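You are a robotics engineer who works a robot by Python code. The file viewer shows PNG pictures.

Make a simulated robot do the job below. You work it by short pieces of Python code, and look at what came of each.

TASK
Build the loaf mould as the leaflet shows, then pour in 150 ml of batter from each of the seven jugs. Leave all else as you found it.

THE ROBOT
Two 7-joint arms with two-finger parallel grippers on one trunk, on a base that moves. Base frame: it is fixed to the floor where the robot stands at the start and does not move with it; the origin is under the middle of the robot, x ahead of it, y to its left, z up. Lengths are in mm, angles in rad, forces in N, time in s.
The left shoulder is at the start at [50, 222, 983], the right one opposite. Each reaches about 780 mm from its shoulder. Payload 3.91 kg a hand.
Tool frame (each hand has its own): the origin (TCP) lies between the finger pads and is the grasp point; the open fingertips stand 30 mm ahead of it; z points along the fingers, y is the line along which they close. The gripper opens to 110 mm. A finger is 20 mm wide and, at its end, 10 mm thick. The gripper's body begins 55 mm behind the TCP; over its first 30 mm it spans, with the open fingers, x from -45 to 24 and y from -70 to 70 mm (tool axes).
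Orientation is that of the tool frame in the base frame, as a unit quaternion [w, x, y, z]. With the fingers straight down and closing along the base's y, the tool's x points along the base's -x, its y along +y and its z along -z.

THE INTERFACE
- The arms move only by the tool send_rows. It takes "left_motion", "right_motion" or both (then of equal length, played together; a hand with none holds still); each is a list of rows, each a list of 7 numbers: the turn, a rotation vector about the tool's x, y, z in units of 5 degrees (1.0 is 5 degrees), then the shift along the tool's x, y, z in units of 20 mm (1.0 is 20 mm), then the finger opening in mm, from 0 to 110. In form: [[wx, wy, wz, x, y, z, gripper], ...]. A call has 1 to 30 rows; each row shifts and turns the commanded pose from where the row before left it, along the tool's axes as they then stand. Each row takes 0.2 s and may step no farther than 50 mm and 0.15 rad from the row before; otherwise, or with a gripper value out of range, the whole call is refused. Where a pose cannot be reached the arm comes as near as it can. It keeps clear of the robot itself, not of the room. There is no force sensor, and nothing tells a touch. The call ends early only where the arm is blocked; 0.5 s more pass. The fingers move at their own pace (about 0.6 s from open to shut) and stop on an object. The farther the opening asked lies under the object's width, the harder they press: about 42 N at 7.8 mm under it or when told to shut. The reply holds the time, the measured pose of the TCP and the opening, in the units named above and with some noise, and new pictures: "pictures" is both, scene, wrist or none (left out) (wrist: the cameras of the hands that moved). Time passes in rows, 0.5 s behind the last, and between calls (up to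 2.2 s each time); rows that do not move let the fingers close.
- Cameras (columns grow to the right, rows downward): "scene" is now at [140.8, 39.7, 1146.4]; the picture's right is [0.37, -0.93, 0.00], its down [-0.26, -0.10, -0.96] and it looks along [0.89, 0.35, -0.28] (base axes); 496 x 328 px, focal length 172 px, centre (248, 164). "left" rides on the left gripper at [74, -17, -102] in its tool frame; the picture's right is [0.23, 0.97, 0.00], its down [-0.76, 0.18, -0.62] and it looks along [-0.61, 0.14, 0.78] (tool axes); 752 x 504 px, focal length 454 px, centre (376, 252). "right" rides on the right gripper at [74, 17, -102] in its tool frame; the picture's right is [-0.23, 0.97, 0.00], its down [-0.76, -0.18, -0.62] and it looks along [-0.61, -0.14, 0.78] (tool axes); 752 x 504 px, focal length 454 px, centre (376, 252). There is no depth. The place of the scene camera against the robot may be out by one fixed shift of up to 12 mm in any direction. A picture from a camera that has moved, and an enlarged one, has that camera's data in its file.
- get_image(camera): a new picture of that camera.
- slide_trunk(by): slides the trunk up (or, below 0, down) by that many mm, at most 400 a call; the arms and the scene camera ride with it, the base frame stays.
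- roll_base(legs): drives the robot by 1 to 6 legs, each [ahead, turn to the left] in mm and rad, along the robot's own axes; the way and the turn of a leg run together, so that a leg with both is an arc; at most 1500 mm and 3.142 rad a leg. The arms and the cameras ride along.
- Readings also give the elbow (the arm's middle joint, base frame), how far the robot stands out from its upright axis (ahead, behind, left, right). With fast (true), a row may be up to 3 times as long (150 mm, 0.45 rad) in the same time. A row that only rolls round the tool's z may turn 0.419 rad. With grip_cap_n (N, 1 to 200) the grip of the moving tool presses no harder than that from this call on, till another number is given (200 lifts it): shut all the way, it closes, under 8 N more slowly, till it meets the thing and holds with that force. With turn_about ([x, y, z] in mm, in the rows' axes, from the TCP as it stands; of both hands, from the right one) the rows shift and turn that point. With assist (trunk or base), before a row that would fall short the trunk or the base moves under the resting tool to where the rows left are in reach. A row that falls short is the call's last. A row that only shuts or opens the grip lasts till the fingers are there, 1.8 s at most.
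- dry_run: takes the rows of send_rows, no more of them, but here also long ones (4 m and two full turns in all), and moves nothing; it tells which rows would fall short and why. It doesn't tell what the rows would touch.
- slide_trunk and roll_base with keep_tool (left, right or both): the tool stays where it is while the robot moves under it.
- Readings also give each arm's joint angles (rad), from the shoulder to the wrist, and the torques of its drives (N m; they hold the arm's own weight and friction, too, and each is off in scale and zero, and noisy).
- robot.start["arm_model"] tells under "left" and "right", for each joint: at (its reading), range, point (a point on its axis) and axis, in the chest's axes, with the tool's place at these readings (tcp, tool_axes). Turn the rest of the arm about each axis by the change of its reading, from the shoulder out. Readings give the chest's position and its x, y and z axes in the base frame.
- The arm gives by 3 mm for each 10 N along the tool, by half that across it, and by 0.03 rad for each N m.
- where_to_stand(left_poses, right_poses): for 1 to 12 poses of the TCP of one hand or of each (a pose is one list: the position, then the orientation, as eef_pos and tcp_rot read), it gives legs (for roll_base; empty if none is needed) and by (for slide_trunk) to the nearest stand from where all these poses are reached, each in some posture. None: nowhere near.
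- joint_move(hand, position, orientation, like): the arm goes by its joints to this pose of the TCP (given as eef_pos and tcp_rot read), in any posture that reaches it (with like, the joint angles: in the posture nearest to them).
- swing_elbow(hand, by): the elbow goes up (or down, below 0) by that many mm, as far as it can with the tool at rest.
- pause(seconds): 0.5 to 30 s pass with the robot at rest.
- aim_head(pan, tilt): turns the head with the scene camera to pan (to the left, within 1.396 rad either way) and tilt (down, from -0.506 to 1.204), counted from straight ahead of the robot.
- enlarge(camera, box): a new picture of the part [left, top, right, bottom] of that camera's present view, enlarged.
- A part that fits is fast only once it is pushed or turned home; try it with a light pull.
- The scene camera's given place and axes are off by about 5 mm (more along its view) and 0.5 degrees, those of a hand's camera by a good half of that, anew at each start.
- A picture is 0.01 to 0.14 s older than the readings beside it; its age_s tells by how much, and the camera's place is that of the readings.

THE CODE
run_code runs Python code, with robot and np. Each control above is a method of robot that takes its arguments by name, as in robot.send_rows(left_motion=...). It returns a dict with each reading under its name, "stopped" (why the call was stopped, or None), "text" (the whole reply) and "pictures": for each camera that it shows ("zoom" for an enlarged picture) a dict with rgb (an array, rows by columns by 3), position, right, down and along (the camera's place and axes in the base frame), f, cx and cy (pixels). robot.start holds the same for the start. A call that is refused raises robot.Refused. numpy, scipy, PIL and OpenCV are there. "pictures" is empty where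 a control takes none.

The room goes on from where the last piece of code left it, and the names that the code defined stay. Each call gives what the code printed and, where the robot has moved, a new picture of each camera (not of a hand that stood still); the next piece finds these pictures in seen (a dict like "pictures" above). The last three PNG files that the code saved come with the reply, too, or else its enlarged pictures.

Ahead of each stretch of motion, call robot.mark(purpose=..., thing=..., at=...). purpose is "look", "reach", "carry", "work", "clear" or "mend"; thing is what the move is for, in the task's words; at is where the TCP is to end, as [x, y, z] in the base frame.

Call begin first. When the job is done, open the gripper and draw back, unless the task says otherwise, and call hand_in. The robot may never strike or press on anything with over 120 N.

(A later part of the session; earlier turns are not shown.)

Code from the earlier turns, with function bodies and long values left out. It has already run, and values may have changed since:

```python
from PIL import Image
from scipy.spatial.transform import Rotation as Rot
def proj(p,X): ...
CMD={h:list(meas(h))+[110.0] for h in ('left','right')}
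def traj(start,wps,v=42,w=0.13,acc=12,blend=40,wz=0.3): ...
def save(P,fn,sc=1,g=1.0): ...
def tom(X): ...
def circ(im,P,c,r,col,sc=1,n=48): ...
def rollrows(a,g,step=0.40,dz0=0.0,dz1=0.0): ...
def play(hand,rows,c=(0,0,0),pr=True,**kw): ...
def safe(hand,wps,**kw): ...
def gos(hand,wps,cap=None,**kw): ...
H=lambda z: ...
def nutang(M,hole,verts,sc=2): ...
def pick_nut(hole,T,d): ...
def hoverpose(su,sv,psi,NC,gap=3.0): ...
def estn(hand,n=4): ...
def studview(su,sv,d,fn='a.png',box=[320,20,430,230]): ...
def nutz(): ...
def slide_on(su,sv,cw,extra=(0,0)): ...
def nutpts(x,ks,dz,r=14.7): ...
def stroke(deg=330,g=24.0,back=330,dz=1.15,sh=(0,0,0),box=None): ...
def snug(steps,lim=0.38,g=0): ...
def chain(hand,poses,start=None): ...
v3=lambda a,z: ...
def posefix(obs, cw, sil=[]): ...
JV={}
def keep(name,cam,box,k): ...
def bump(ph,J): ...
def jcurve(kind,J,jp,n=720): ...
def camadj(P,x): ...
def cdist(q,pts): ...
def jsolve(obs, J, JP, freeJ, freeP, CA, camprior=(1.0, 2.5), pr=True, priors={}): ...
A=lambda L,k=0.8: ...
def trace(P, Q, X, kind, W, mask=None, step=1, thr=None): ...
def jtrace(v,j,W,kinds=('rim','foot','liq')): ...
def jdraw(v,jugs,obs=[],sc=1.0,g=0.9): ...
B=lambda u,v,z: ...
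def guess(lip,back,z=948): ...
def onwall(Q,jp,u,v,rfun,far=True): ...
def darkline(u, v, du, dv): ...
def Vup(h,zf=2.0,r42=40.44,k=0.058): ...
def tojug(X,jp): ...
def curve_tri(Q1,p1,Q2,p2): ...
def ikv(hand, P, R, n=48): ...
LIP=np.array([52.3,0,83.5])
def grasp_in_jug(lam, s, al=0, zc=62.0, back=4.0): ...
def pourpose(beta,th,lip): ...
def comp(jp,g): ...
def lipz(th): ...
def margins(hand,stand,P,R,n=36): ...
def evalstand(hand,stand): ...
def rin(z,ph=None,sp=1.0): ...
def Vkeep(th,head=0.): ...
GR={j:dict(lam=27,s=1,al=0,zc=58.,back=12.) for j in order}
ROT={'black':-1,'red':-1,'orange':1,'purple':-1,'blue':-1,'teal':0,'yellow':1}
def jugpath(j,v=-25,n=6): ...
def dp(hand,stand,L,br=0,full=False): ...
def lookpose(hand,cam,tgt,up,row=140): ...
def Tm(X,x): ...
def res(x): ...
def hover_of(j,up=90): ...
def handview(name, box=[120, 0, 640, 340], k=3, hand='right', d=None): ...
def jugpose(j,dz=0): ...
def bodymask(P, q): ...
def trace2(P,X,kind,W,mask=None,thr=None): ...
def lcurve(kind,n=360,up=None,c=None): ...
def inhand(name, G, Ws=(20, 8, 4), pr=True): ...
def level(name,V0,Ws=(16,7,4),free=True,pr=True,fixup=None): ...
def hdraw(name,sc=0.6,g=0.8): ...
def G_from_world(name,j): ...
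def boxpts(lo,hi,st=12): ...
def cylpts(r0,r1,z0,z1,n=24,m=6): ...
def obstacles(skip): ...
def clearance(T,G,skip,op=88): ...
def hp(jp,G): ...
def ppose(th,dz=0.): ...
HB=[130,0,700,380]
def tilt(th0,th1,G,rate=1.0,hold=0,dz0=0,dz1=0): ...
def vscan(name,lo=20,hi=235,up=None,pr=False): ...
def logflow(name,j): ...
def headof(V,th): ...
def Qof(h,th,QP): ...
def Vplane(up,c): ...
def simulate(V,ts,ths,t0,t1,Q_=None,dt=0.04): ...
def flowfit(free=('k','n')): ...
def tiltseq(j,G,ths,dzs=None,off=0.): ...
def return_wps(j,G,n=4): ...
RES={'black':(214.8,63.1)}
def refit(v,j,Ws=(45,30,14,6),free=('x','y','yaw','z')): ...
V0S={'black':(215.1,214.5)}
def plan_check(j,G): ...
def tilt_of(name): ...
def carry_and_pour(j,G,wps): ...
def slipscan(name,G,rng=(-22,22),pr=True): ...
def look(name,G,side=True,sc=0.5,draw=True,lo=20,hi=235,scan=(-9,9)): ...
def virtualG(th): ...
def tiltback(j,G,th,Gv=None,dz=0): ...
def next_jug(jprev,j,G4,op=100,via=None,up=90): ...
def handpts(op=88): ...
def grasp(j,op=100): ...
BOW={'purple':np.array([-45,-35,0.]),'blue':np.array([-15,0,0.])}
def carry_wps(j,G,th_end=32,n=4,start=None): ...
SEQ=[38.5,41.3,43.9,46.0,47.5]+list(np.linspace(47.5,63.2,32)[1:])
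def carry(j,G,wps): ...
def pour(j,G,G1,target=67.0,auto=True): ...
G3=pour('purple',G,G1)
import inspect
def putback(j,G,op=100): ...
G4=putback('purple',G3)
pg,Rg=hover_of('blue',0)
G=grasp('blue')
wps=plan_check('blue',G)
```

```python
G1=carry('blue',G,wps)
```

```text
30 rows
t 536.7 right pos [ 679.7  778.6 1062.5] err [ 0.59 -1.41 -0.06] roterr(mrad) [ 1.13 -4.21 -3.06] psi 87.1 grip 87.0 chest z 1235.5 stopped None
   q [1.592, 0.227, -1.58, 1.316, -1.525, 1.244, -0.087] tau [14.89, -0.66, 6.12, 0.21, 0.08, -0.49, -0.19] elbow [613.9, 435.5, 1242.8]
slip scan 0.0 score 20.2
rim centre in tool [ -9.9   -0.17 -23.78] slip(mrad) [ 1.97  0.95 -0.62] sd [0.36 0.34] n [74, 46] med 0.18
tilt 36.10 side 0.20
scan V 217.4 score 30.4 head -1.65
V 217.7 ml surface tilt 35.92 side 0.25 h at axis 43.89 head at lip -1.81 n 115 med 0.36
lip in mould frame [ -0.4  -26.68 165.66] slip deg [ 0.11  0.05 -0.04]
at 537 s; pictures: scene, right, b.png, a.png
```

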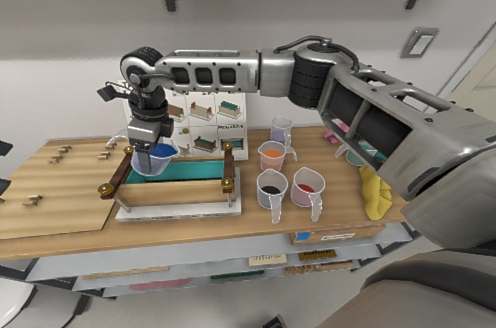

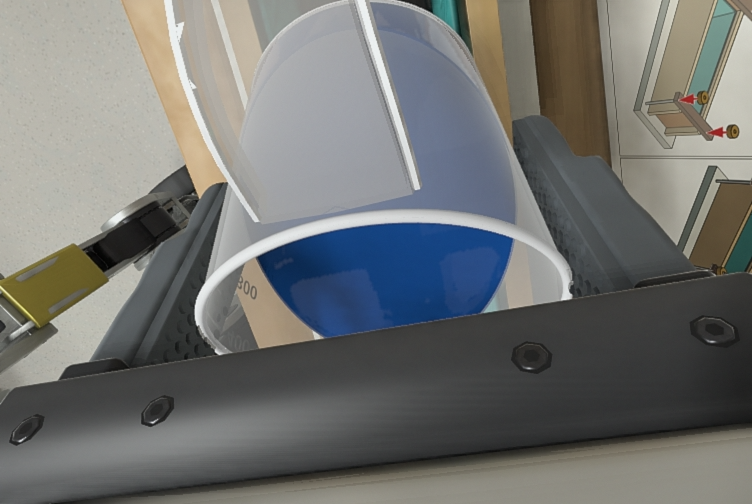

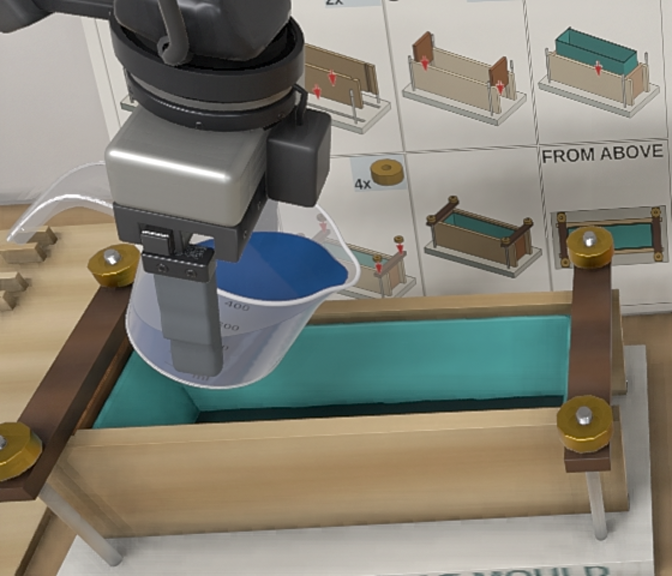

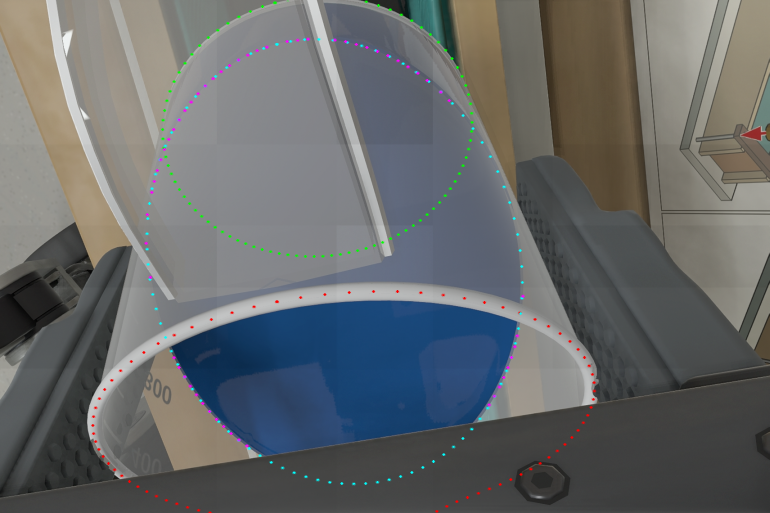

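```python
src=inspect.getsource(pour)
src=src.replace("abs(v2-vm)<14 else vm","abs(v2-vm)<25 else vm-8")
exec(src)
POURSRC=src
G3=pour('blue',G,G1,target=67.5)
```

```text
t 540.7 right pos [ 680.5  772.5 1061. ] err [ 1.69 -1.14  1.62] roterr(mrad) [ 5.29 -4.58 -6.18] psi 87.1 grip 86.9 chest z 1235.7 stopped None
   q [1.491, 0.429, -1.536, 1.538, -1.599, 0.925, -0.08] tau [13.49, 0.3, 6.66, 1.46, 0.04, -0.91, -0.16] elbow [622.3, 374.3, 1213.4]
tail 0.35
t 544.6 right pos [ 679.6  767.1 1055. ] err [ 1.03 -1.26 -0.16] roterr(mrad) [ 2.54 -4.18 -8.26] psi 87.0 grip 86.9 chest z 1235.7 stopped None
   q [1.407, 0.515, -1.506, 1.62, -1.644, 0.763, -0.099] tau [12.89, -0.58, 6.28, 2.0, -0.01, -0.99, -0.07] elbow [614.7, 344.0, 1196.1]
tail 0.25
slip scan -0.25 score 20.2
rim centre in tool [-10.3   -0.32 -22.71] slip(mrad) [-1.3  8.2  0.4] sd [0.41 0.28] n [76, 46] med 0.16
tilt 63.44 side 0.20
scan V 74.5 score 6.6 head 6.50
V 73.2 ml surface tilt 62.80 side 0.93 h at axis -4.58 head at lip 5.63 n 59 med 0.51
model 87.6 tilt 63.44
gap 5.6
V used 73.8 add 0.0 hold -4.4 Q 3.1
t 553.6 right pos [ 680.8  778.7 1083.9] err [ 1.53 -0.78 -0.78] roterr(mrad) [ 4.58 -5.53 -7.97] psi 86.7 grip 86.8 chest z 1235.7 stopped None
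   q [1.698, -0.096, -1.672, 0.853, -1.424, 1.656, -0.225] tau [14.6, 0.9, 3.62, 0.07, -0.06, -0.1, -0.06] elbow [579.2, 529.4, 1269.4]
cut off at 551.0 planned 546.4
slip scan -0.3 score 20.8
rim centre in tool [ -9.98  -0.16 -23.48] slip(mrad) [ 1.6   0.67 -0.51] sd [0.43 0.51] n [80, 48] med 0.29
tilt 12.05 side 0.18
scan 63.6
V 64.1 ml surface tilt 11.69 side 0.72 h at axis 14.68 head at lip -56.93 n 166 med 0.76
at 554 s; pictures: scene, right, c.png, a.png, b.png
```

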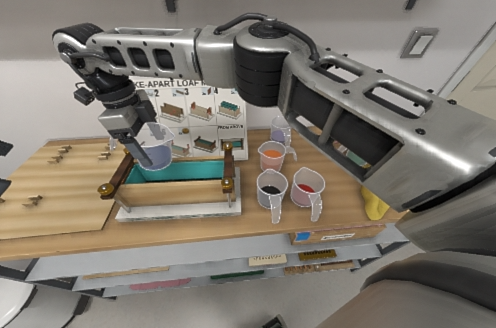

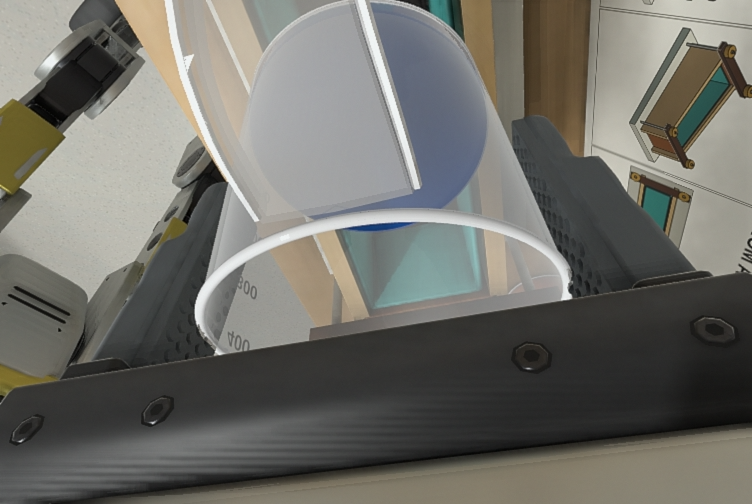

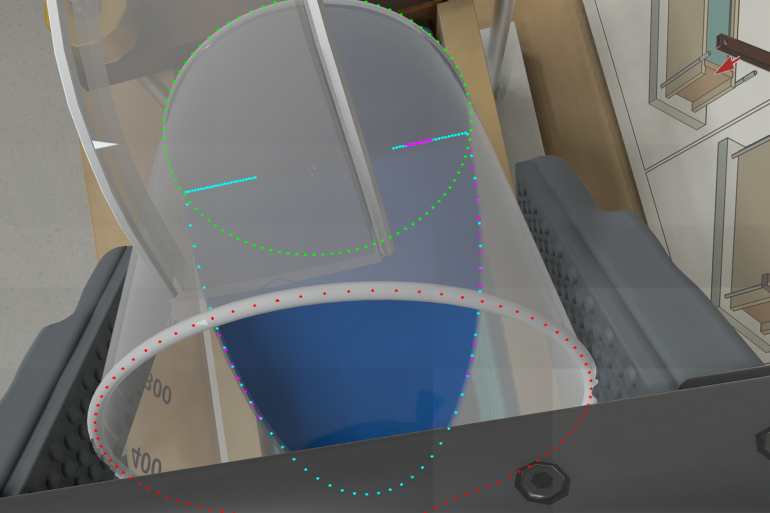

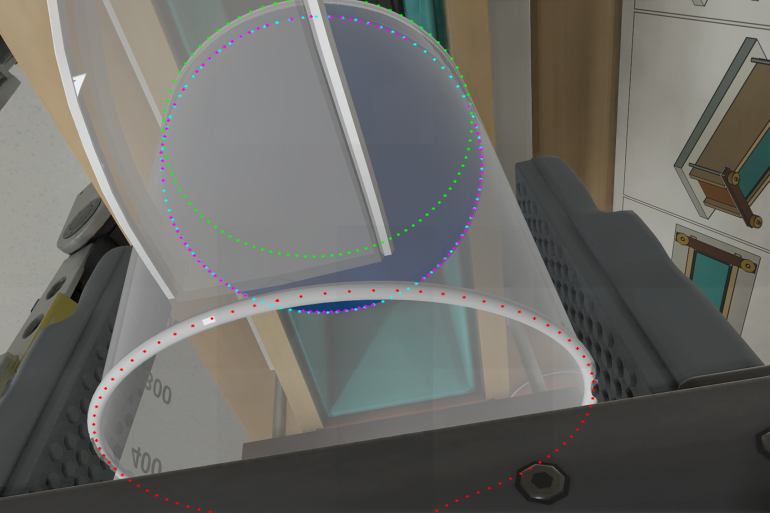

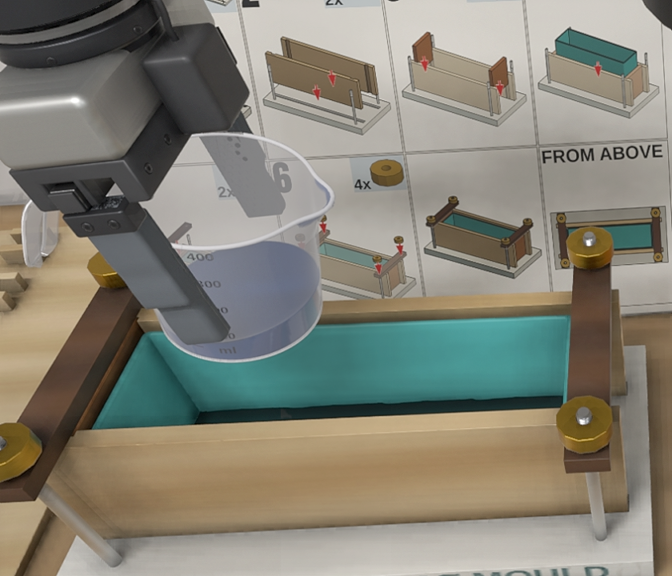

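```python
G4=putback('blue',G3)
save(keep('s_bdown','scene',[240,100,490,230],6),'b.png',0.8,0.8)
```

```text
clear [30.7  17.86] [50.5  17.86]
29 rows
t 559.7 right pos [819.7 252.2 919.6] err [-3.49 -1.14  0.41] roterr(mrad) [ 4.17 -8.36 -8.48] psi 179.7 grip 86.8 chest z 1232.9 stopped None
   q [1.499, 1.262, -1.936, 1.379, -1.676, 0.873, -2.592] tau [8.12, -0.23, 4.55, 0.33, 0.01, -0.36, -0.04] elbow [518.1, 157.6, 1218.8]
slip scan -0.3 score 19.1
rim centre in tool [-10.13  -0.15 -23.39] slip(mrad) [-2.3   4.71  0.71] sd [0.44 0.61] n [80, 49] med 0.46
tilt -0.22 side 0.36
jug foot at [822.67 252.84 861.17] home [822.57 252.13 862.5 ]
V scan 40.0
V 61.9 ml surface tilt -0.35 side 0.76 h at axis 14.28 head at lip -69.53 n 171 med 0.58
poured 151.8
at 560 s; pictures: scene, right, a.png, b.png
```

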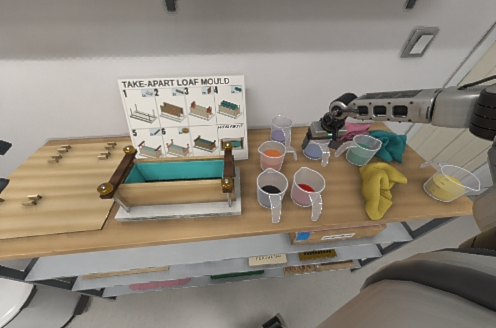

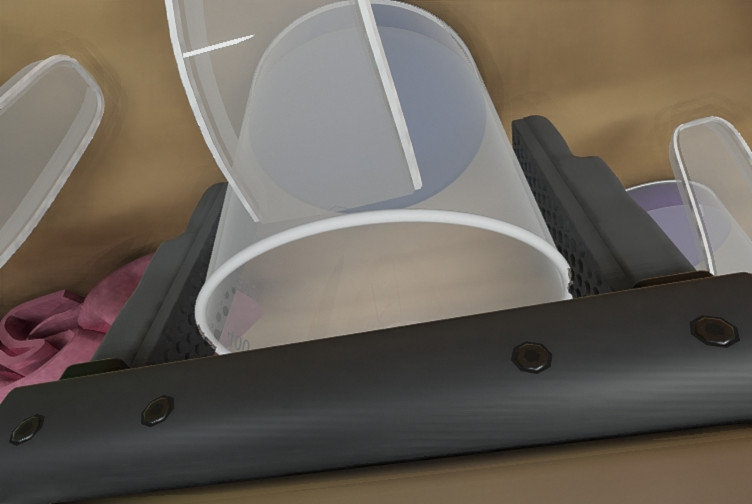

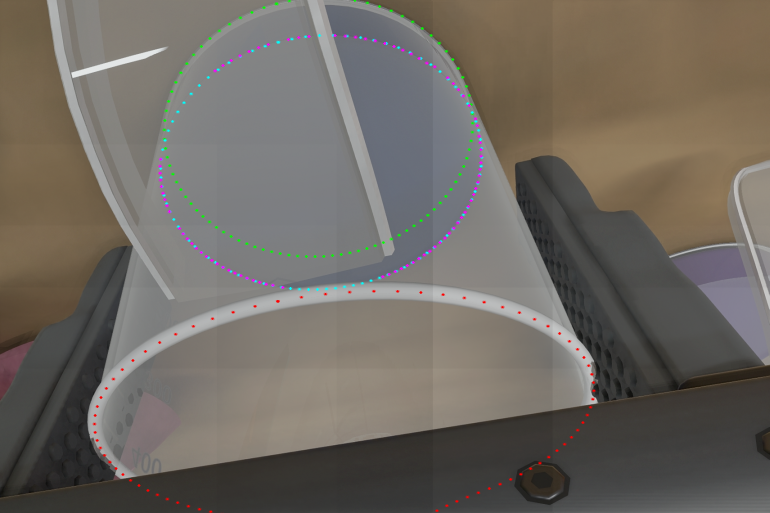

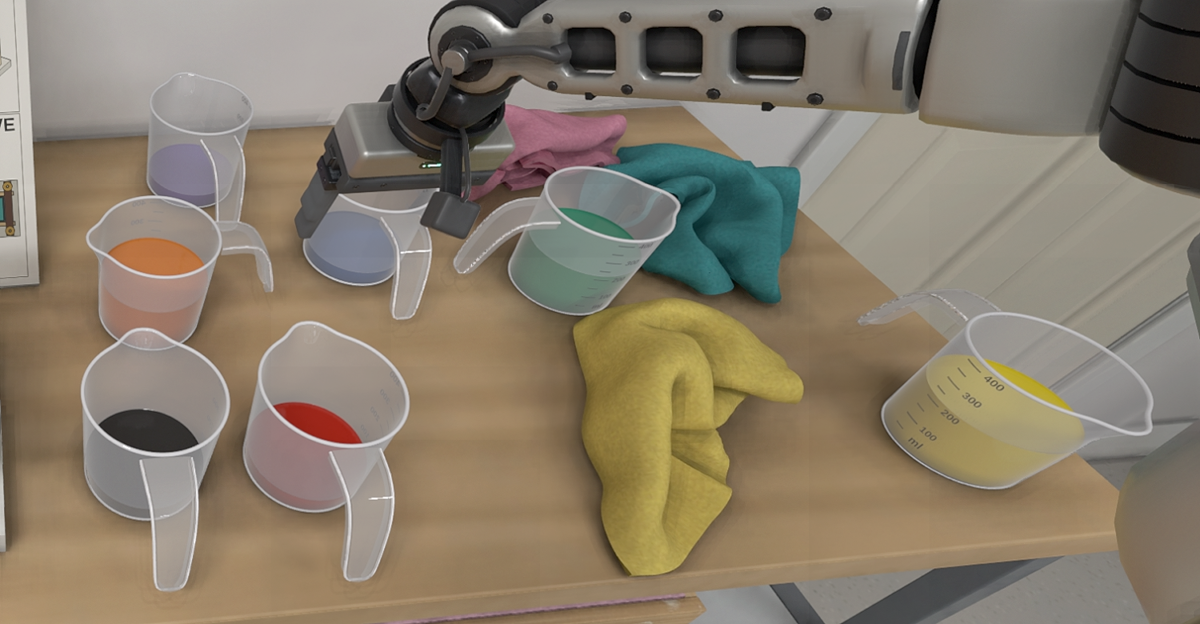

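```python
print(SEQ, ROT, BOW)
p,R,g=CMD['right'];ph,Rh=hover_of('teal',90)
zl=1008+40*abs(np.sin(np.arccos(min(1,-R[2,2]))))
w_=[(np.array([p[0],p[1],zl]),R,100,None,25),(ph,Rh,100)]
T=traj([p,R,100],w_,v=36,w=0.13,acc=9);print(len(T));print(clearance(T,None,'blue',100)[:,0].round());print(clearance(T,None,None,100)[:,0].round())
print(safe('right',w_,v=36,w=0.13,acc=9))
print(ph,Rh)
```

```text
[38.5, 41.3, 43.9, 46.0, 47.5, np.float64(48.00645161290323), np.float64(48.512903225806454), np.float64(49.01935483870968), np.float64(49.5258064516129), np.float64(50.03225806451613), np.float64(50.538709677419355), np.float64(51.04516129032258), np.float64(51.55161290322581), np.float64(52.058064516129036), np.float64(52.564516129032256), np.float64(53.07096774193548), np.float64(53.57741935483871), np.float64(54.08387096774194), np.float64(54.590322580645164), np.float64(55.09677419354839), np.float64(55.60322580645162), np.float64(56.10967741935484), np.float64(56.616129032258065), np.float64(57.12258064516129), np.float64(57.62903225806452), np.float64(58.13548387096775), np.float64(58.64193548387097), np.float64(59.1483870967742), np.float64(59.65483870967742), np.float64(60.16129032258065), np.float64(60.667741935483875), np.float64(61.1741935483871), np.float64(61.68064516129033), np.float64(62.18709677419355), np.float64(62.693548387096776), np.float64(63.2)] {'black': -1, 'red': -1, 'orange': 1, 'purple': -1, 'blue': -1, 'teal': 0, 'yellow': 1} {'purple': array([-45., -35.,   0.]), 'blue': array([-15.,   0.,   0.])}
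19
[30. 31. 38. 55. 60. 51. 45. 39. 37. 36. 35. 34. 34. 34. 34. 33. 33. 33. 33.]
[ 5.  4.  5. 25. 41. 42. 43. 39. 37. 36. 35. 34. 34. 34. 34. 33. 33. 33. 33.]
True
[ 770.29   97.15 1010.54] [[ 0.03  1.   -0.  ]
 [ 0.99 -0.03 -0.14]
 [-0.14  0.   -0.99]]
at 560 s; pictures: scene
```

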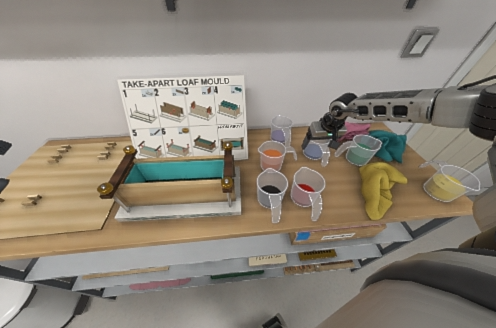

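```python
next_jug('blue','teal',G4)
save(keep('s_th','scene',[290,90,450,230],6),'b.png',1.0,0.8)
```

```text
clear 30.0 [ 5.  4.  5. 25. 41. 42. 43. 39. 37. 36. 35. 34. 34. 34. 34. 33. 33. 33. 33.]
t 560.3 right pos [819.  252.8 917.6] err [-4.19 -0.54 -1.59] roterr(mrad) [  0.51  -8.37 -11.06] psi 179.6 grip 100.8 chest z 1232.9 stopped None
   q [1.499, 1.26, -1.936, 1.381, -1.679, 0.873, -2.588] tau [9.09, 0.97, 4.99, 0.32, -0.07, -0.28, -0.08] elbow [521.3, 155.9, 1218.1]
19 rows
t 564.4 right pos [ 765.2   95.9 1009.3] err [-5.09 -1.25 -1.24] roterr(mrad) [ 2.34 -0.89 -6.18] psi 88.1 grip 100.8 chest z 1236.8 stopped None
   q [1.621, 1.429, -1.772, 1.145, -1.637, 1.447, -1.464] tau [7.2, -1.39, 4.96, 0.16, -0.13, 0.0, -0.1] elbow [479.4, 125.5, 1238.7]
teal.x 775.623(0.04)  teal.y 94.199(0.08)  teal.yaw -1.601(0.01)  teal.z 862.554(0.11)
rms 0.33581216352645743
moved [5.36, -2.12, -0.05, -0.0]
at 564 s; pictures: scene, right, a.png, b.png
```

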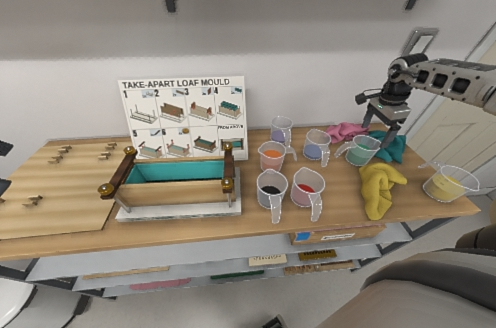

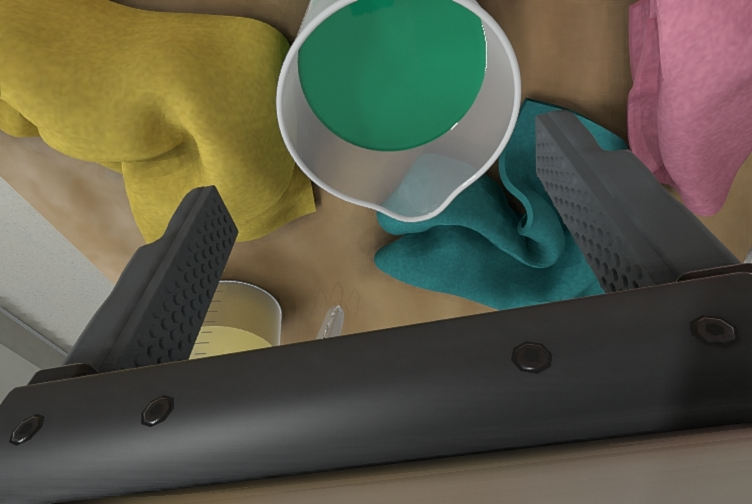

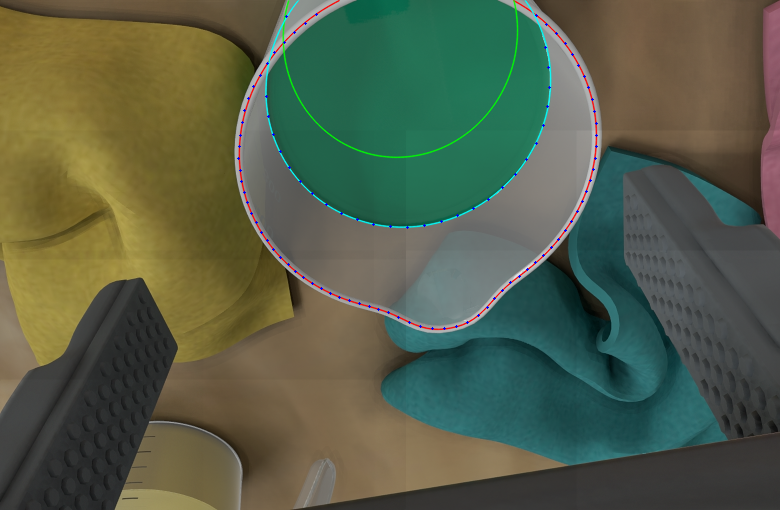

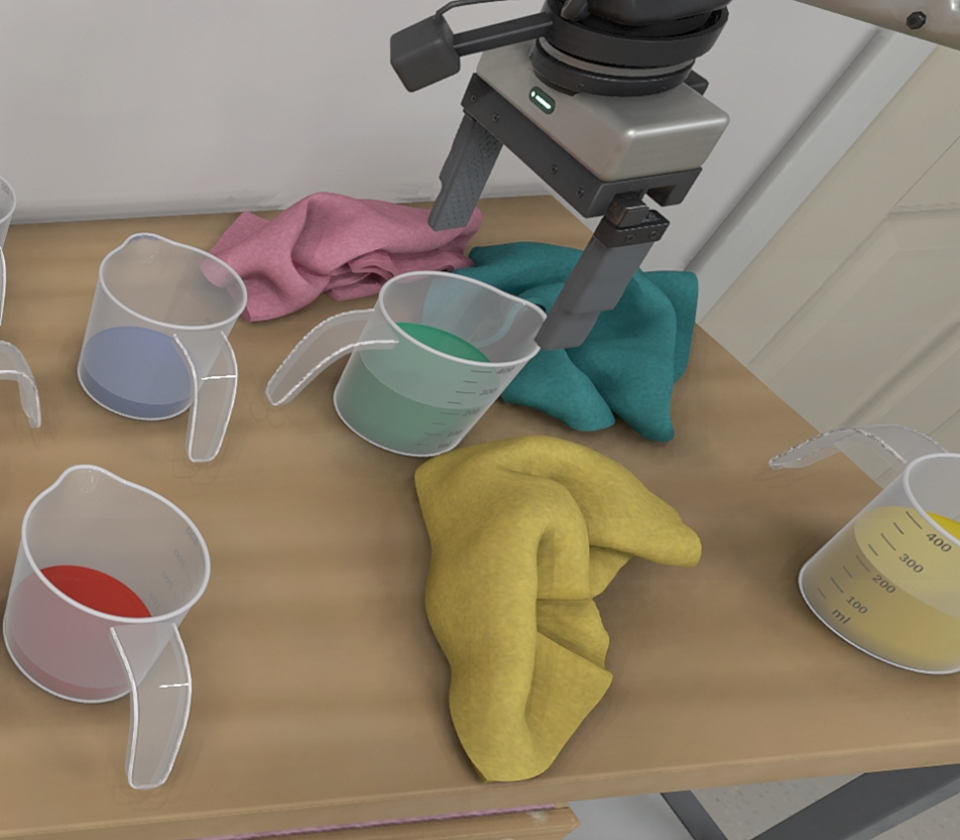

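```python
from PIL import ImageDraw
pg,Rg=hover_of('teal',0);print(pg,JV['rh_teal']['d'])
def tipbox(p,R,op):
    out=[]
    for s in(-1,1):
        out.append(np.array([[-10,s*op/2,30],[10,s*op/2,30],[10,s*(op/2+10),30],[-10,s*(op/2+10),30],[-10,s*op/2,30]])@R.T+p)
    return out
for nm,fn in(('rh_teal','a.png'),('s_th','b.png')):
    P=JV[nm];im=Image.fromarray(P['rgb']);dr=ImageDraw.Draw(im)
    for B_ in tipbox(pg,Rg,100):
        q=proj(P['T'],B_);dr.line([tuple(x) for x in q],fill=(255,0,0),width=3)
        B2=B_.copy();B2[:,2]=862.5;q=proj(P['T'],B2);dr.line([tuple(x) for x in q],fill=(0,0,255),width=3)
        print(B_[:4].round())
    s=1000/im.size[0];im.resize((1000,int(im.size[1]*s))).save(fn)
```

```text
[775.65  95.03 920.5 ] [-4.73 -0.91 -1.15  4.03 -1.57 -5.74]
[[725.  82. 892.]
 [726. 102. 889.]
 [716. 103. 889.]
 [715.  83. 892.]]
[[825.  79. 892.]
 [826.  99. 889.]
 [836.  99. 889.]
 [835.  79. 892.]]
Traceback (most recent call last):
  File "code221", line 11, in <module>
    q=proj(P['T'],B_);dr.line([tuple(x) for x in q],fill=(255,0,0),width=3)
           ~^^^^^
KeyError: 'T'
at 564 s; pictures: a.png
```

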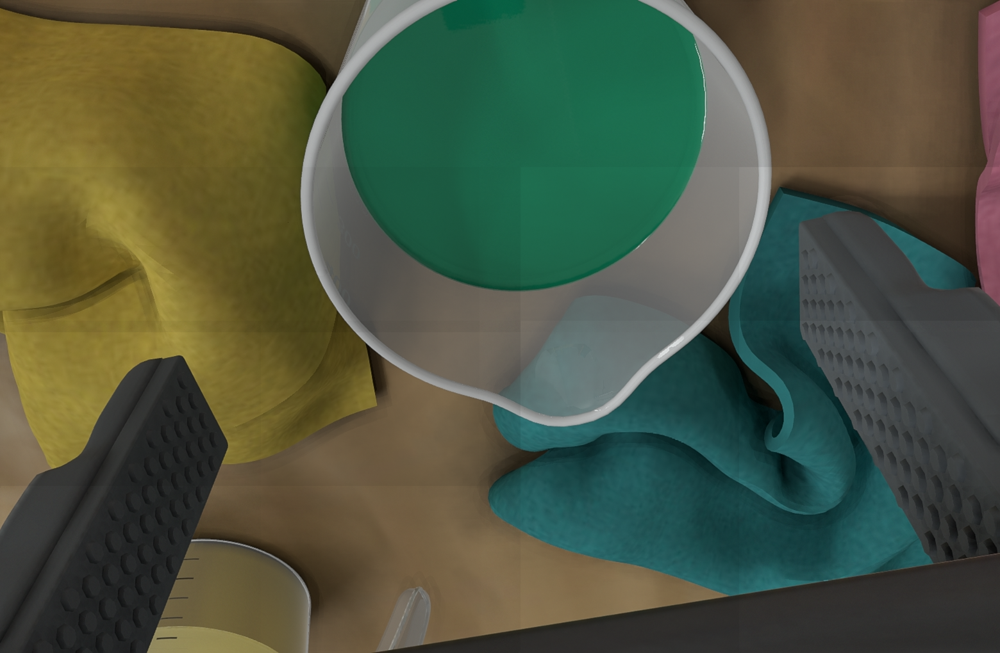

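```python
print(JV['rh_teal'].keys(),JV['s_th'].keys())
for nm,fn in(('rh_teal','a.png'),('s_th','b.png')):
    P=JV[nm];im=Image.fromarray(P['rgb']);dr=ImageDraw.Draw(im)
    for B_ in tipbox(pg,Rg,100):
        q=proj(P,B_);dr.line([tuple(x) for x in q],fill=(255,0,0),width=3)
        B2=B_.copy();B2[:,2]=862.5;q=proj(P,B2);dr.line([tuple(x) for x in q],fill=(0,0,255),width=3)
    s=1000/im.size[0];im.resize((1000,int(im.size[1]*s))).save(fn)
```

```text
dict_keys(['position', 'right', 'down', 'along', 'f', 'cx', 'cy', 'age_s', 'rgb', 'cam', 'hand', 'T', 'box', 'k', 't', 'd']) dict_keys(['position', 'right', 'down', 'along', 'f', 'cx', 'cy', 'age_s', 'rgb', 'cam'])
at 564 s; pictures: a.png, b.png
```

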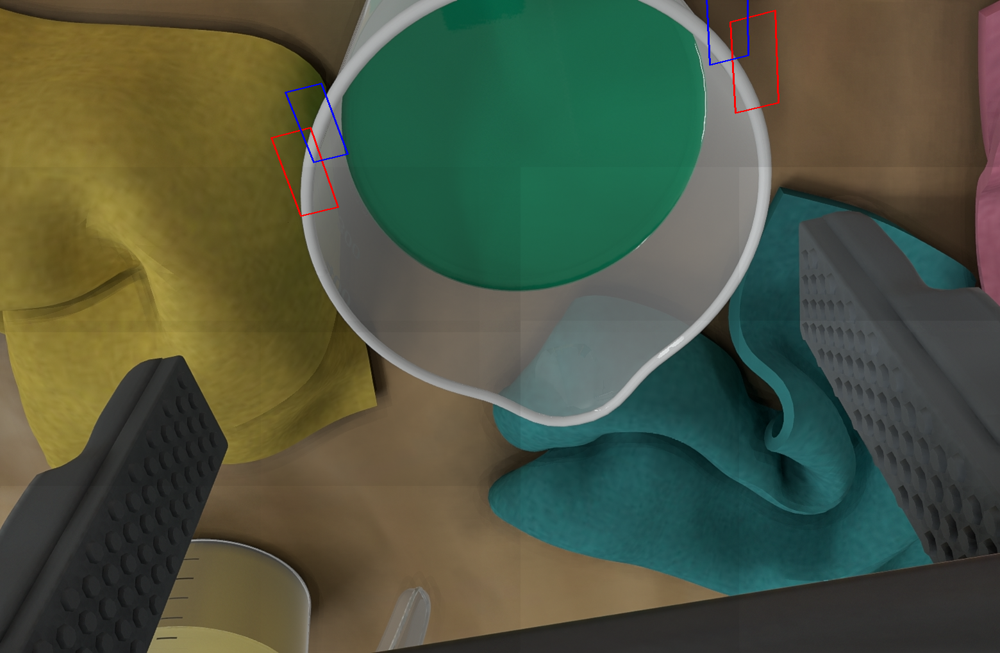

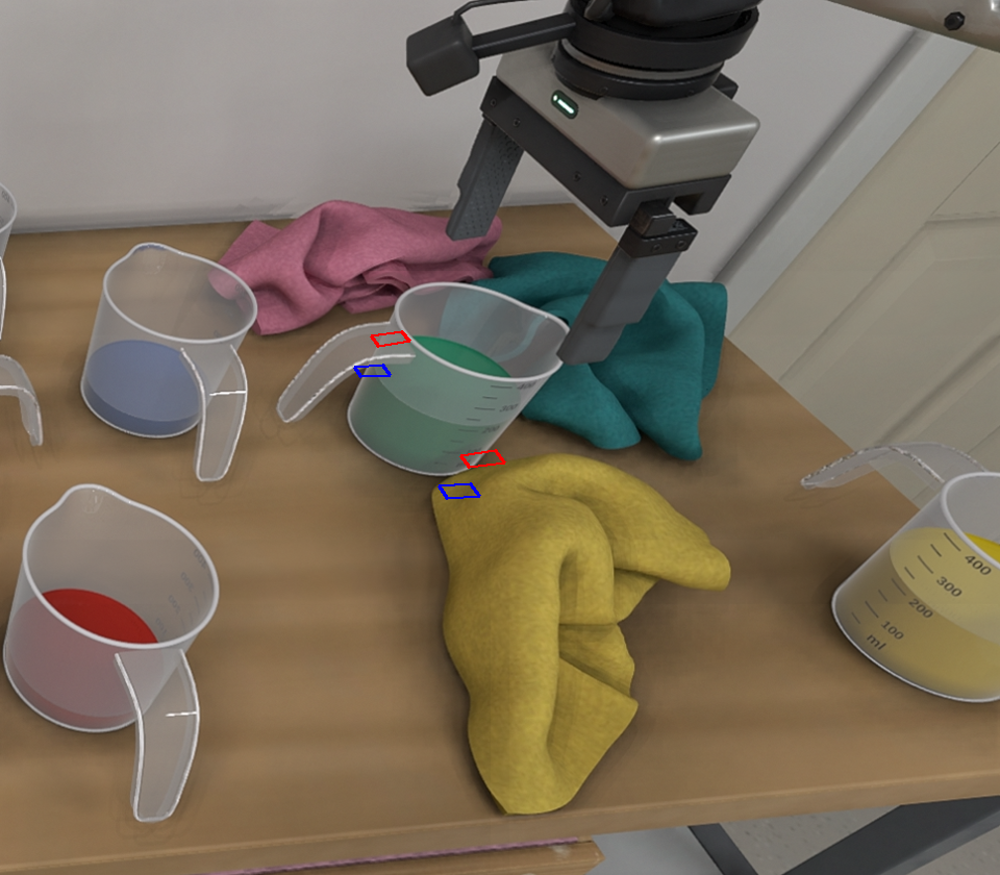

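```python
GR['teal']['zc']=54.0
G=grasp('teal')
wps=plan_check('teal',G)
save(keep('s_tg','scene',[310,110,430,200],6),'b.png',1.2,0.8)
```

```text
7 rows
t 566.2 right pos [775.4  95.5 921.2] err [-3.56 -0.17 -1.87] roterr(mrad) [ 6.54 -2.76 -7.65] psi 87.8 grip 100.8 chest z 1236.8 stopped None
   q [1.386, 1.306, -1.82, 0.97, -1.504, 1.196, -1.499] tau [7.0, 2.36, 3.74, -0.75, -0.02, -0.15, -0.15] elbow [506.5, 143.8, 1214.0]
t 567.2 right pos [775.3  95.4 921.3] err [-3.66 -0.27 -1.77] roterr(mrad) [ 3.68 -5.54 -7.45] psi 87.8 grip 88.3 chest z 1236.8 stopped None
   q [1.386, 1.309, -1.82, 0.979, -1.508, 1.19, -1.496] tau [7.57, 2.11, 3.37, -0.67, -0.17, -0.08, -0.1] elbow [506.2, 143.5, 1213.3]
rim centre in tool [ -3.85  -0.27 -22.75] slip(mrad) [-6.95 -2.16  0.95] sd [0.07 0.02] n [83, 63] med 0.58
tilt -0.13 side 0.40
V scan 212.9
V 212.4 ml surface tilt -0.31 side 0.37 h at axis 43.68 head at lip -40.09 n 194 med 0.57
34 rows, clear [51.57 21.11] after lift [51.57 21.11]
pour clear [48.36 23.65]
every row is in reach
q at lift, 36, 66: [[1.44, 1.29, -1.89, 0.95, -1.48, 1.19, -1.52], [1.37, 0.31, -1.32, 1.44, -1.74, 1.24, -0.09], [1.41, 0.6, -1.64, 1.67, -1.52, 0.41, -0.22]]
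at 567 s; pictures: scene, right, a.png, b.png
```

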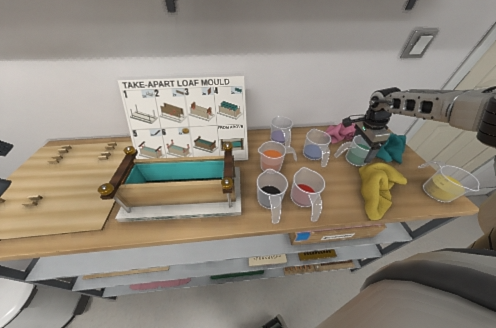

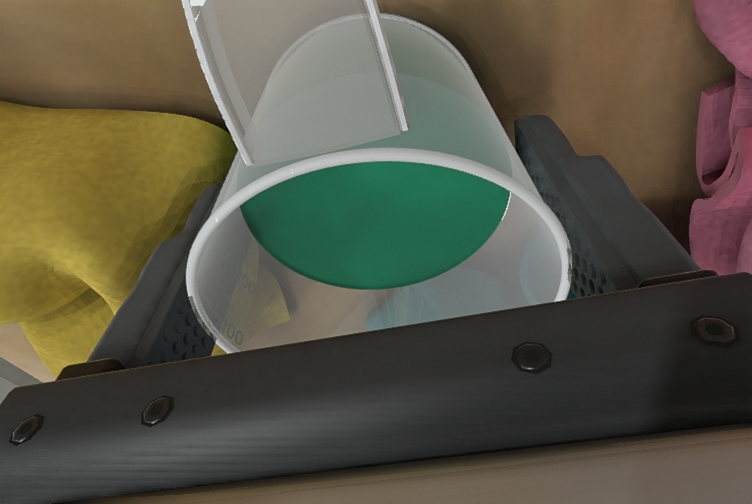

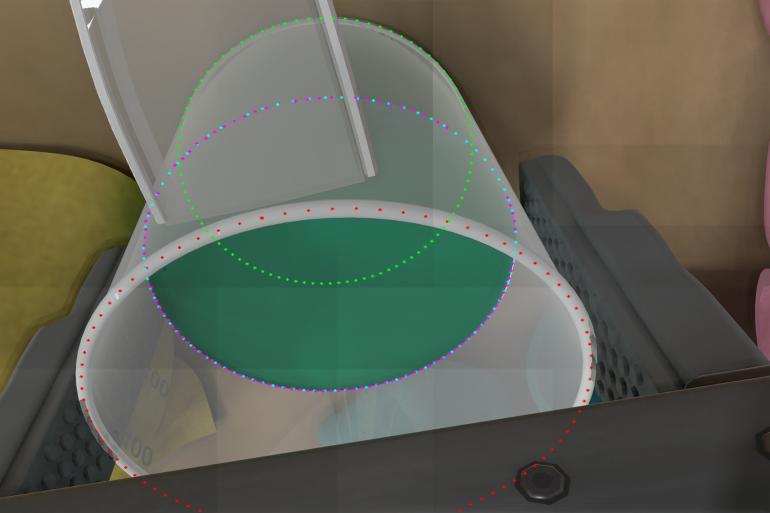

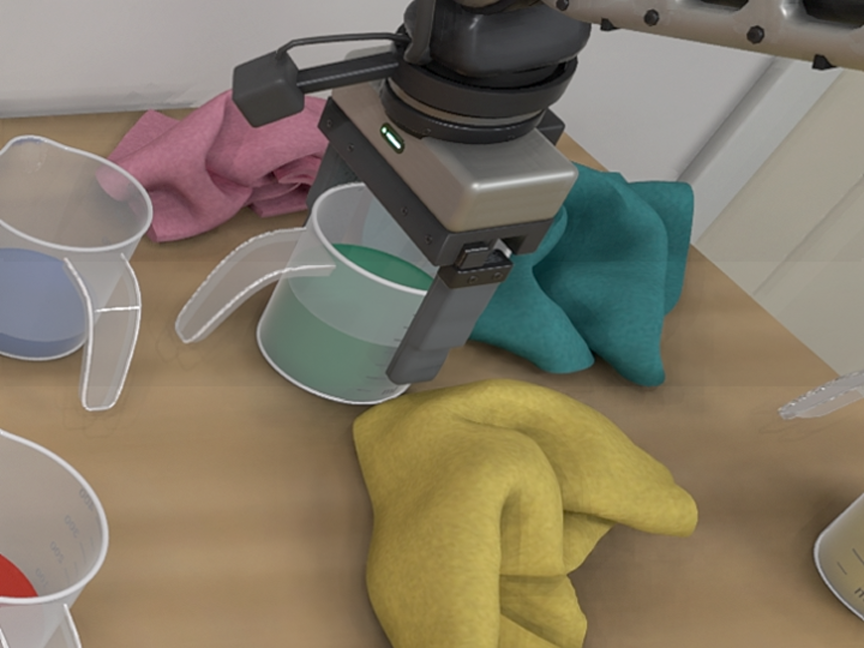

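```python
def fitspeed(wps,v=32,w=0.11,acc=7,vmax=44,wmax=0.14):
    for k in np.linspace(0,1,13):
        kw=dict(v=v+(vmax-v)*k,w=w+(wmax-w)*k,acc=acc+3*k)
        if len(traj(CMD['right'],wps,**kw))<=30: return kw
    return dict(v=v+4,w=w+0.015,acc=acc)
def carry(j,G,wps):
    robot.mark(purpose='carry',thing=j+' jug',at=[float(v) for v in wps[-1][0]])
    kw=fitspeed(wps);print(kw)
    gos('right',wps,**kw)
    G1,v=look('rp0_'+j,G,side=True,lo=190,hi=235,scan=(-6,4),sc=0.45);P=JV['rp0_'+j];hp_,hR=P['hand']
    lip=tom(hp_+hR@(G1[0]+G1[1]@LIP));print('lip in mould frame',lip,'slip deg',np.rad2deg(Rot.from_matrix(G1[1]@G[1].T).as_rotvec()))
    return G1
print(fitspeed(wps))
G1=carry('teal',G,wps)
```

```text
{'v': np.float64(37.0), 'w': np.float64(0.1225), 'acc': np.float64(8.25)}
{'v': np.float64(37.0), 'w': np.float64(0.1225), 'acc': np.float64(8.25)}
30 rows
t 573.7 right pos [ 680.   776.4 1064.4] err [ 0.89 -0.68  1.  ] roterr(mrad) [  6.81  -8.26 -11.22] psi 86.4 grip 88.3 chest z 1236.4 stopped None
   q [1.508, 0.337, -1.497, 1.447, -1.607, 1.115, -0.063] tau [14.03, -0.14, 6.48, 1.63, 0.01, -0.77, -0.07] elbow [621.1, 401.1, 1217.8]
slip scan -1.2 score 24.1
rim centre in tool [ -3.71  -0.29 -22.79] slip(mrad) [-2.21 -0.22  0.25] sd [0.47 0.35] n [83, 61] med 0.1
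tilt 35.14 side 0.51
scan V 218.1 score 23.7 head -2.59
V 218.8 ml surface tilt 34.84 side 0.39 h at axis 44.18 head at lip -2.80 n 119 med 0.39
lip in mould frame [  0.13 -26.18 167.62] slip deg [-0.13 -1.21  0.02]
at 574 s; pictures: scene, right, b.png, a.png
```

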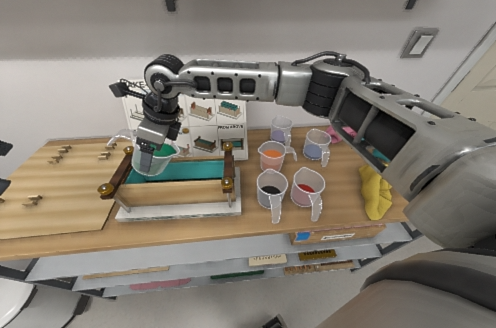

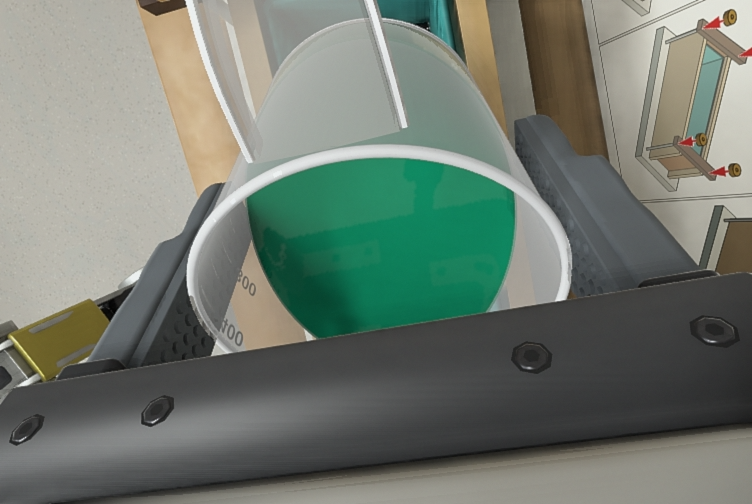

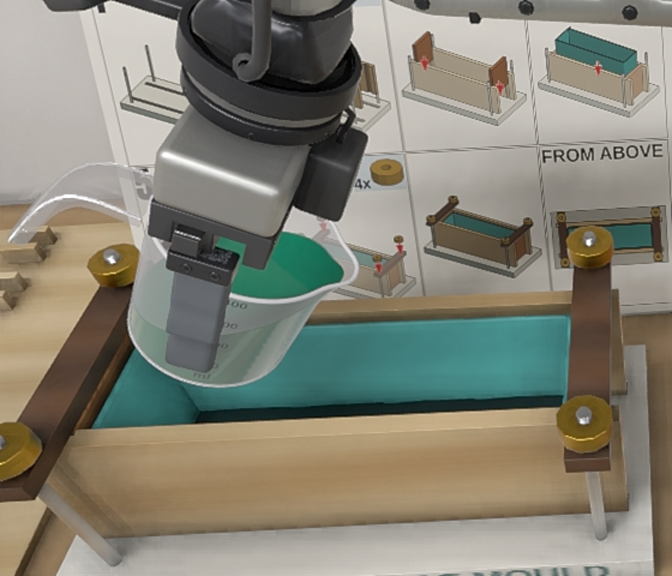

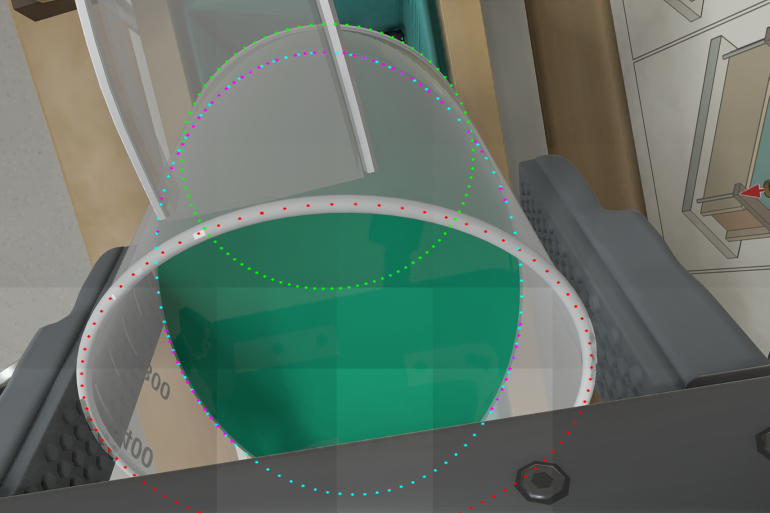

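```python
G3=pour('teal',G,G1,target=67.0)
```

```text
t 577.4 right pos [ 678.4  771.5 1059.7] err [-0.4   1.08  0.52] roterr(mrad) [ 4.   -8.57 -9.14] psi 86.7 grip 88.2 chest z 1238.7 stopped None
   q [1.351, 0.515, -1.442, 1.628, -1.689, 0.773, -0.098] tau [13.08, -0.03, 6.96, 2.03, 0.01, -1.13, -0.15] elbow [612.8, 347.1, 1180.9]
tail 0.05
t 581.5 right pos [ 677.3  763.2 1055.6] err [-1.26 -2.01  1.13] roterr(mrad) [  6.45  -1.24 -10.16] psi 86.0 grip 88.0 chest z 1238.7 stopped None
   q [1.248, 0.586, -1.4, 1.679, -1.688, 0.602, -0.173] tau [13.26, -0.43, 6.44, 1.84, -0.01, -0.93, -0.16] elbow [607.0, 325.9, 1161.3]
tail 0.45
slip scan -2.2 score 24.1
rim centre in tool [ -3.95  -0.24 -22.08] slip(mrad) [ 0.79  0.01 -0.06] sd [0.5  0.25] n [77, 59] med 0.19
tilt 60.99 side 0.18
scan V 94.4 score 6.1 head 7.48
V 92.6 ml surface tilt 60.56 side 0.76 h at axis 5.85 head at lip 6.77 n 60 med 0.28
model 99.2 tilt 60.99
gap 4.6
V used 93.5 add 2.2 hold 2.0 Q 2.5
t 587.7 right pos [ 676.8  765.6 1054.7] err [-1.69  1.83  1.63] roterr(mrad) [  3.65  -9.44 -13.85] psi 86.6 grip 87.9 chest z 1238.7 stopped None
   q [1.225, 0.595, -1.395, 1.686, -1.691, 0.562, -0.192] tau [12.04, 0.52, 6.42, 2.9, 0.1, -1.1, -0.14] elbow [603.0, 320.6, 1155.2]
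tail 0.25
t 592.0 right pos [ 678.6  777.  1087.3] err [-0.51 -1.32  0.37] roterr(mrad) [  2.92 -10.76 -12.1 ] psi 86.3 grip 87.9 chest z 1238.7 stopped None
   q [1.644, 0.099, -1.557, 1.143, -1.503, 1.48, -0.113] tau [14.61, 0.04, 4.96, 0.43, -0.06, -0.28, -0.07] elbow [603.8, 470.5, 1260.5]
cut off at 589.4 planned 589.5
slip scan -0.15 score 24.1
rim centre in tool [ -3.78  -0.29 -22.52] slip(mrad) [-0.76 -2.57  0.07] sd [0.5  0.31] n [83, 60] med 0.19
tilt 11.93 side 0.58
scan 71.2
V 70.5 ml surface tilt 11.50 side 1.25 h at axis 15.99 head at lip -55.85 n 167 med 0.61
at 592 s; pictures: scene, right, c.png, a.png, b.png
```

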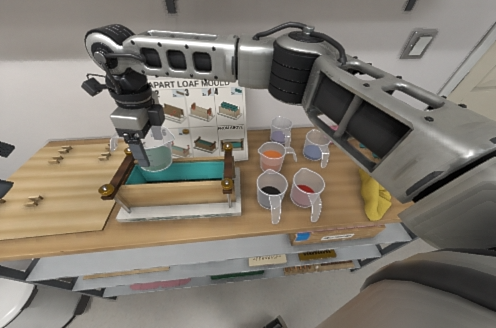

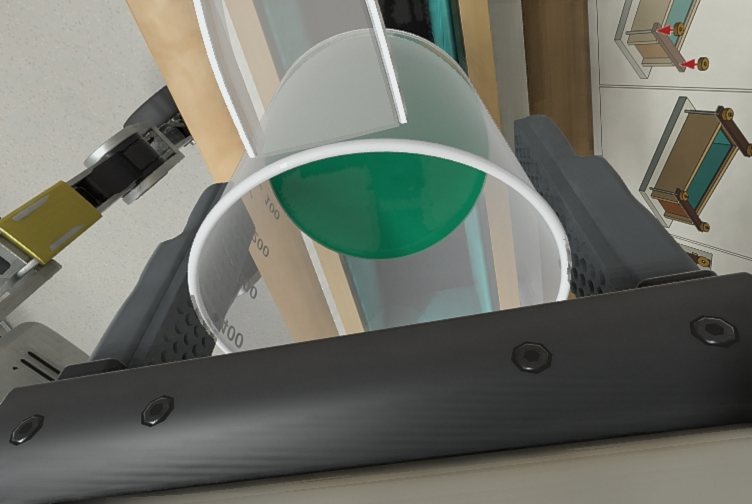

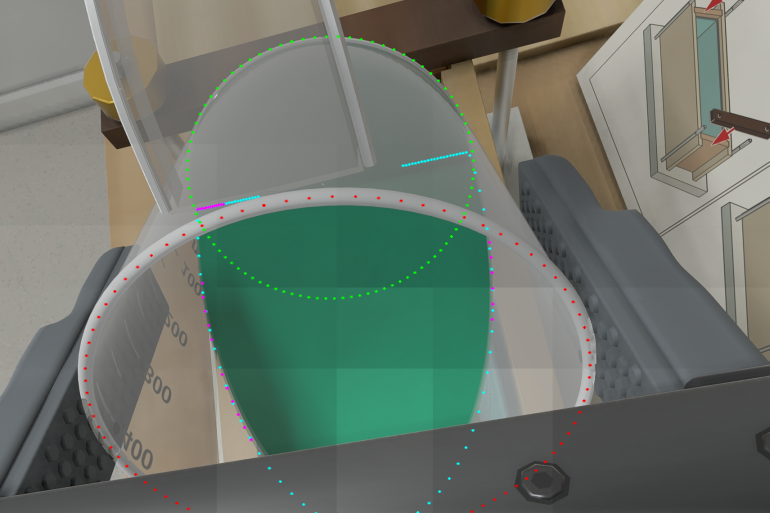

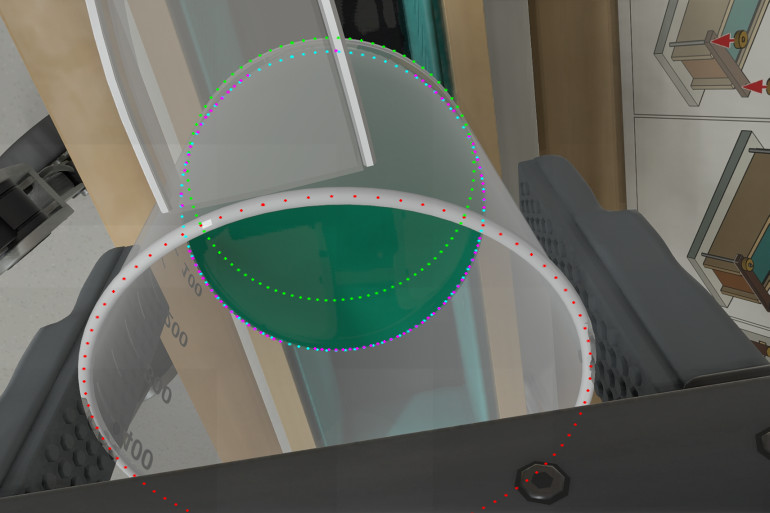

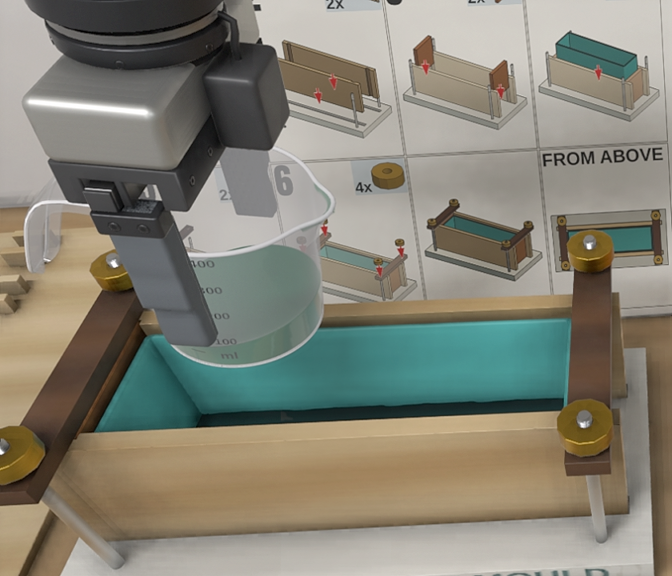

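```python
tt,Vs,hs=simulate(73.8,[545,560],[63.44,63.44],545.1,551.0);print('blue model end',Vs[-1])
for th in(62.9,63.2,63.5,63.8):
    tt,Vs,hs=simulate(70.7,[0,20],[th,th],0,8);print(th,[round(float(np.interp(t,tt,Vs)),1) for t in(1,2,3,4,5,6)],round(hs[0],1))
print([ (v,round(float(next(t for t in np.arange(50,66,0.1) if simulate(v,[0,1],[t,t],0,0.1)[2][0]>0)),1)) for v in(70,)])
```

```text
blue model end 60.475203153117754
62.9 [68.2, 66.4, 64.9, 63.7, 62.7, 61.9] 5.3
63.2 [67.8, 65.6, 64.0, 62.7, 61.6, 60.7] 5.6
63.5 [67.3, 64.9, 63.1, 61.6, 60.5, 59.5] 5.9
63.8 [66.7, 64.0, 62.1, 60.5, 59.3, 58.3] 6.2
[(70, 57.8)]
at 592 s; pictures: none, as the robot has not moved
```

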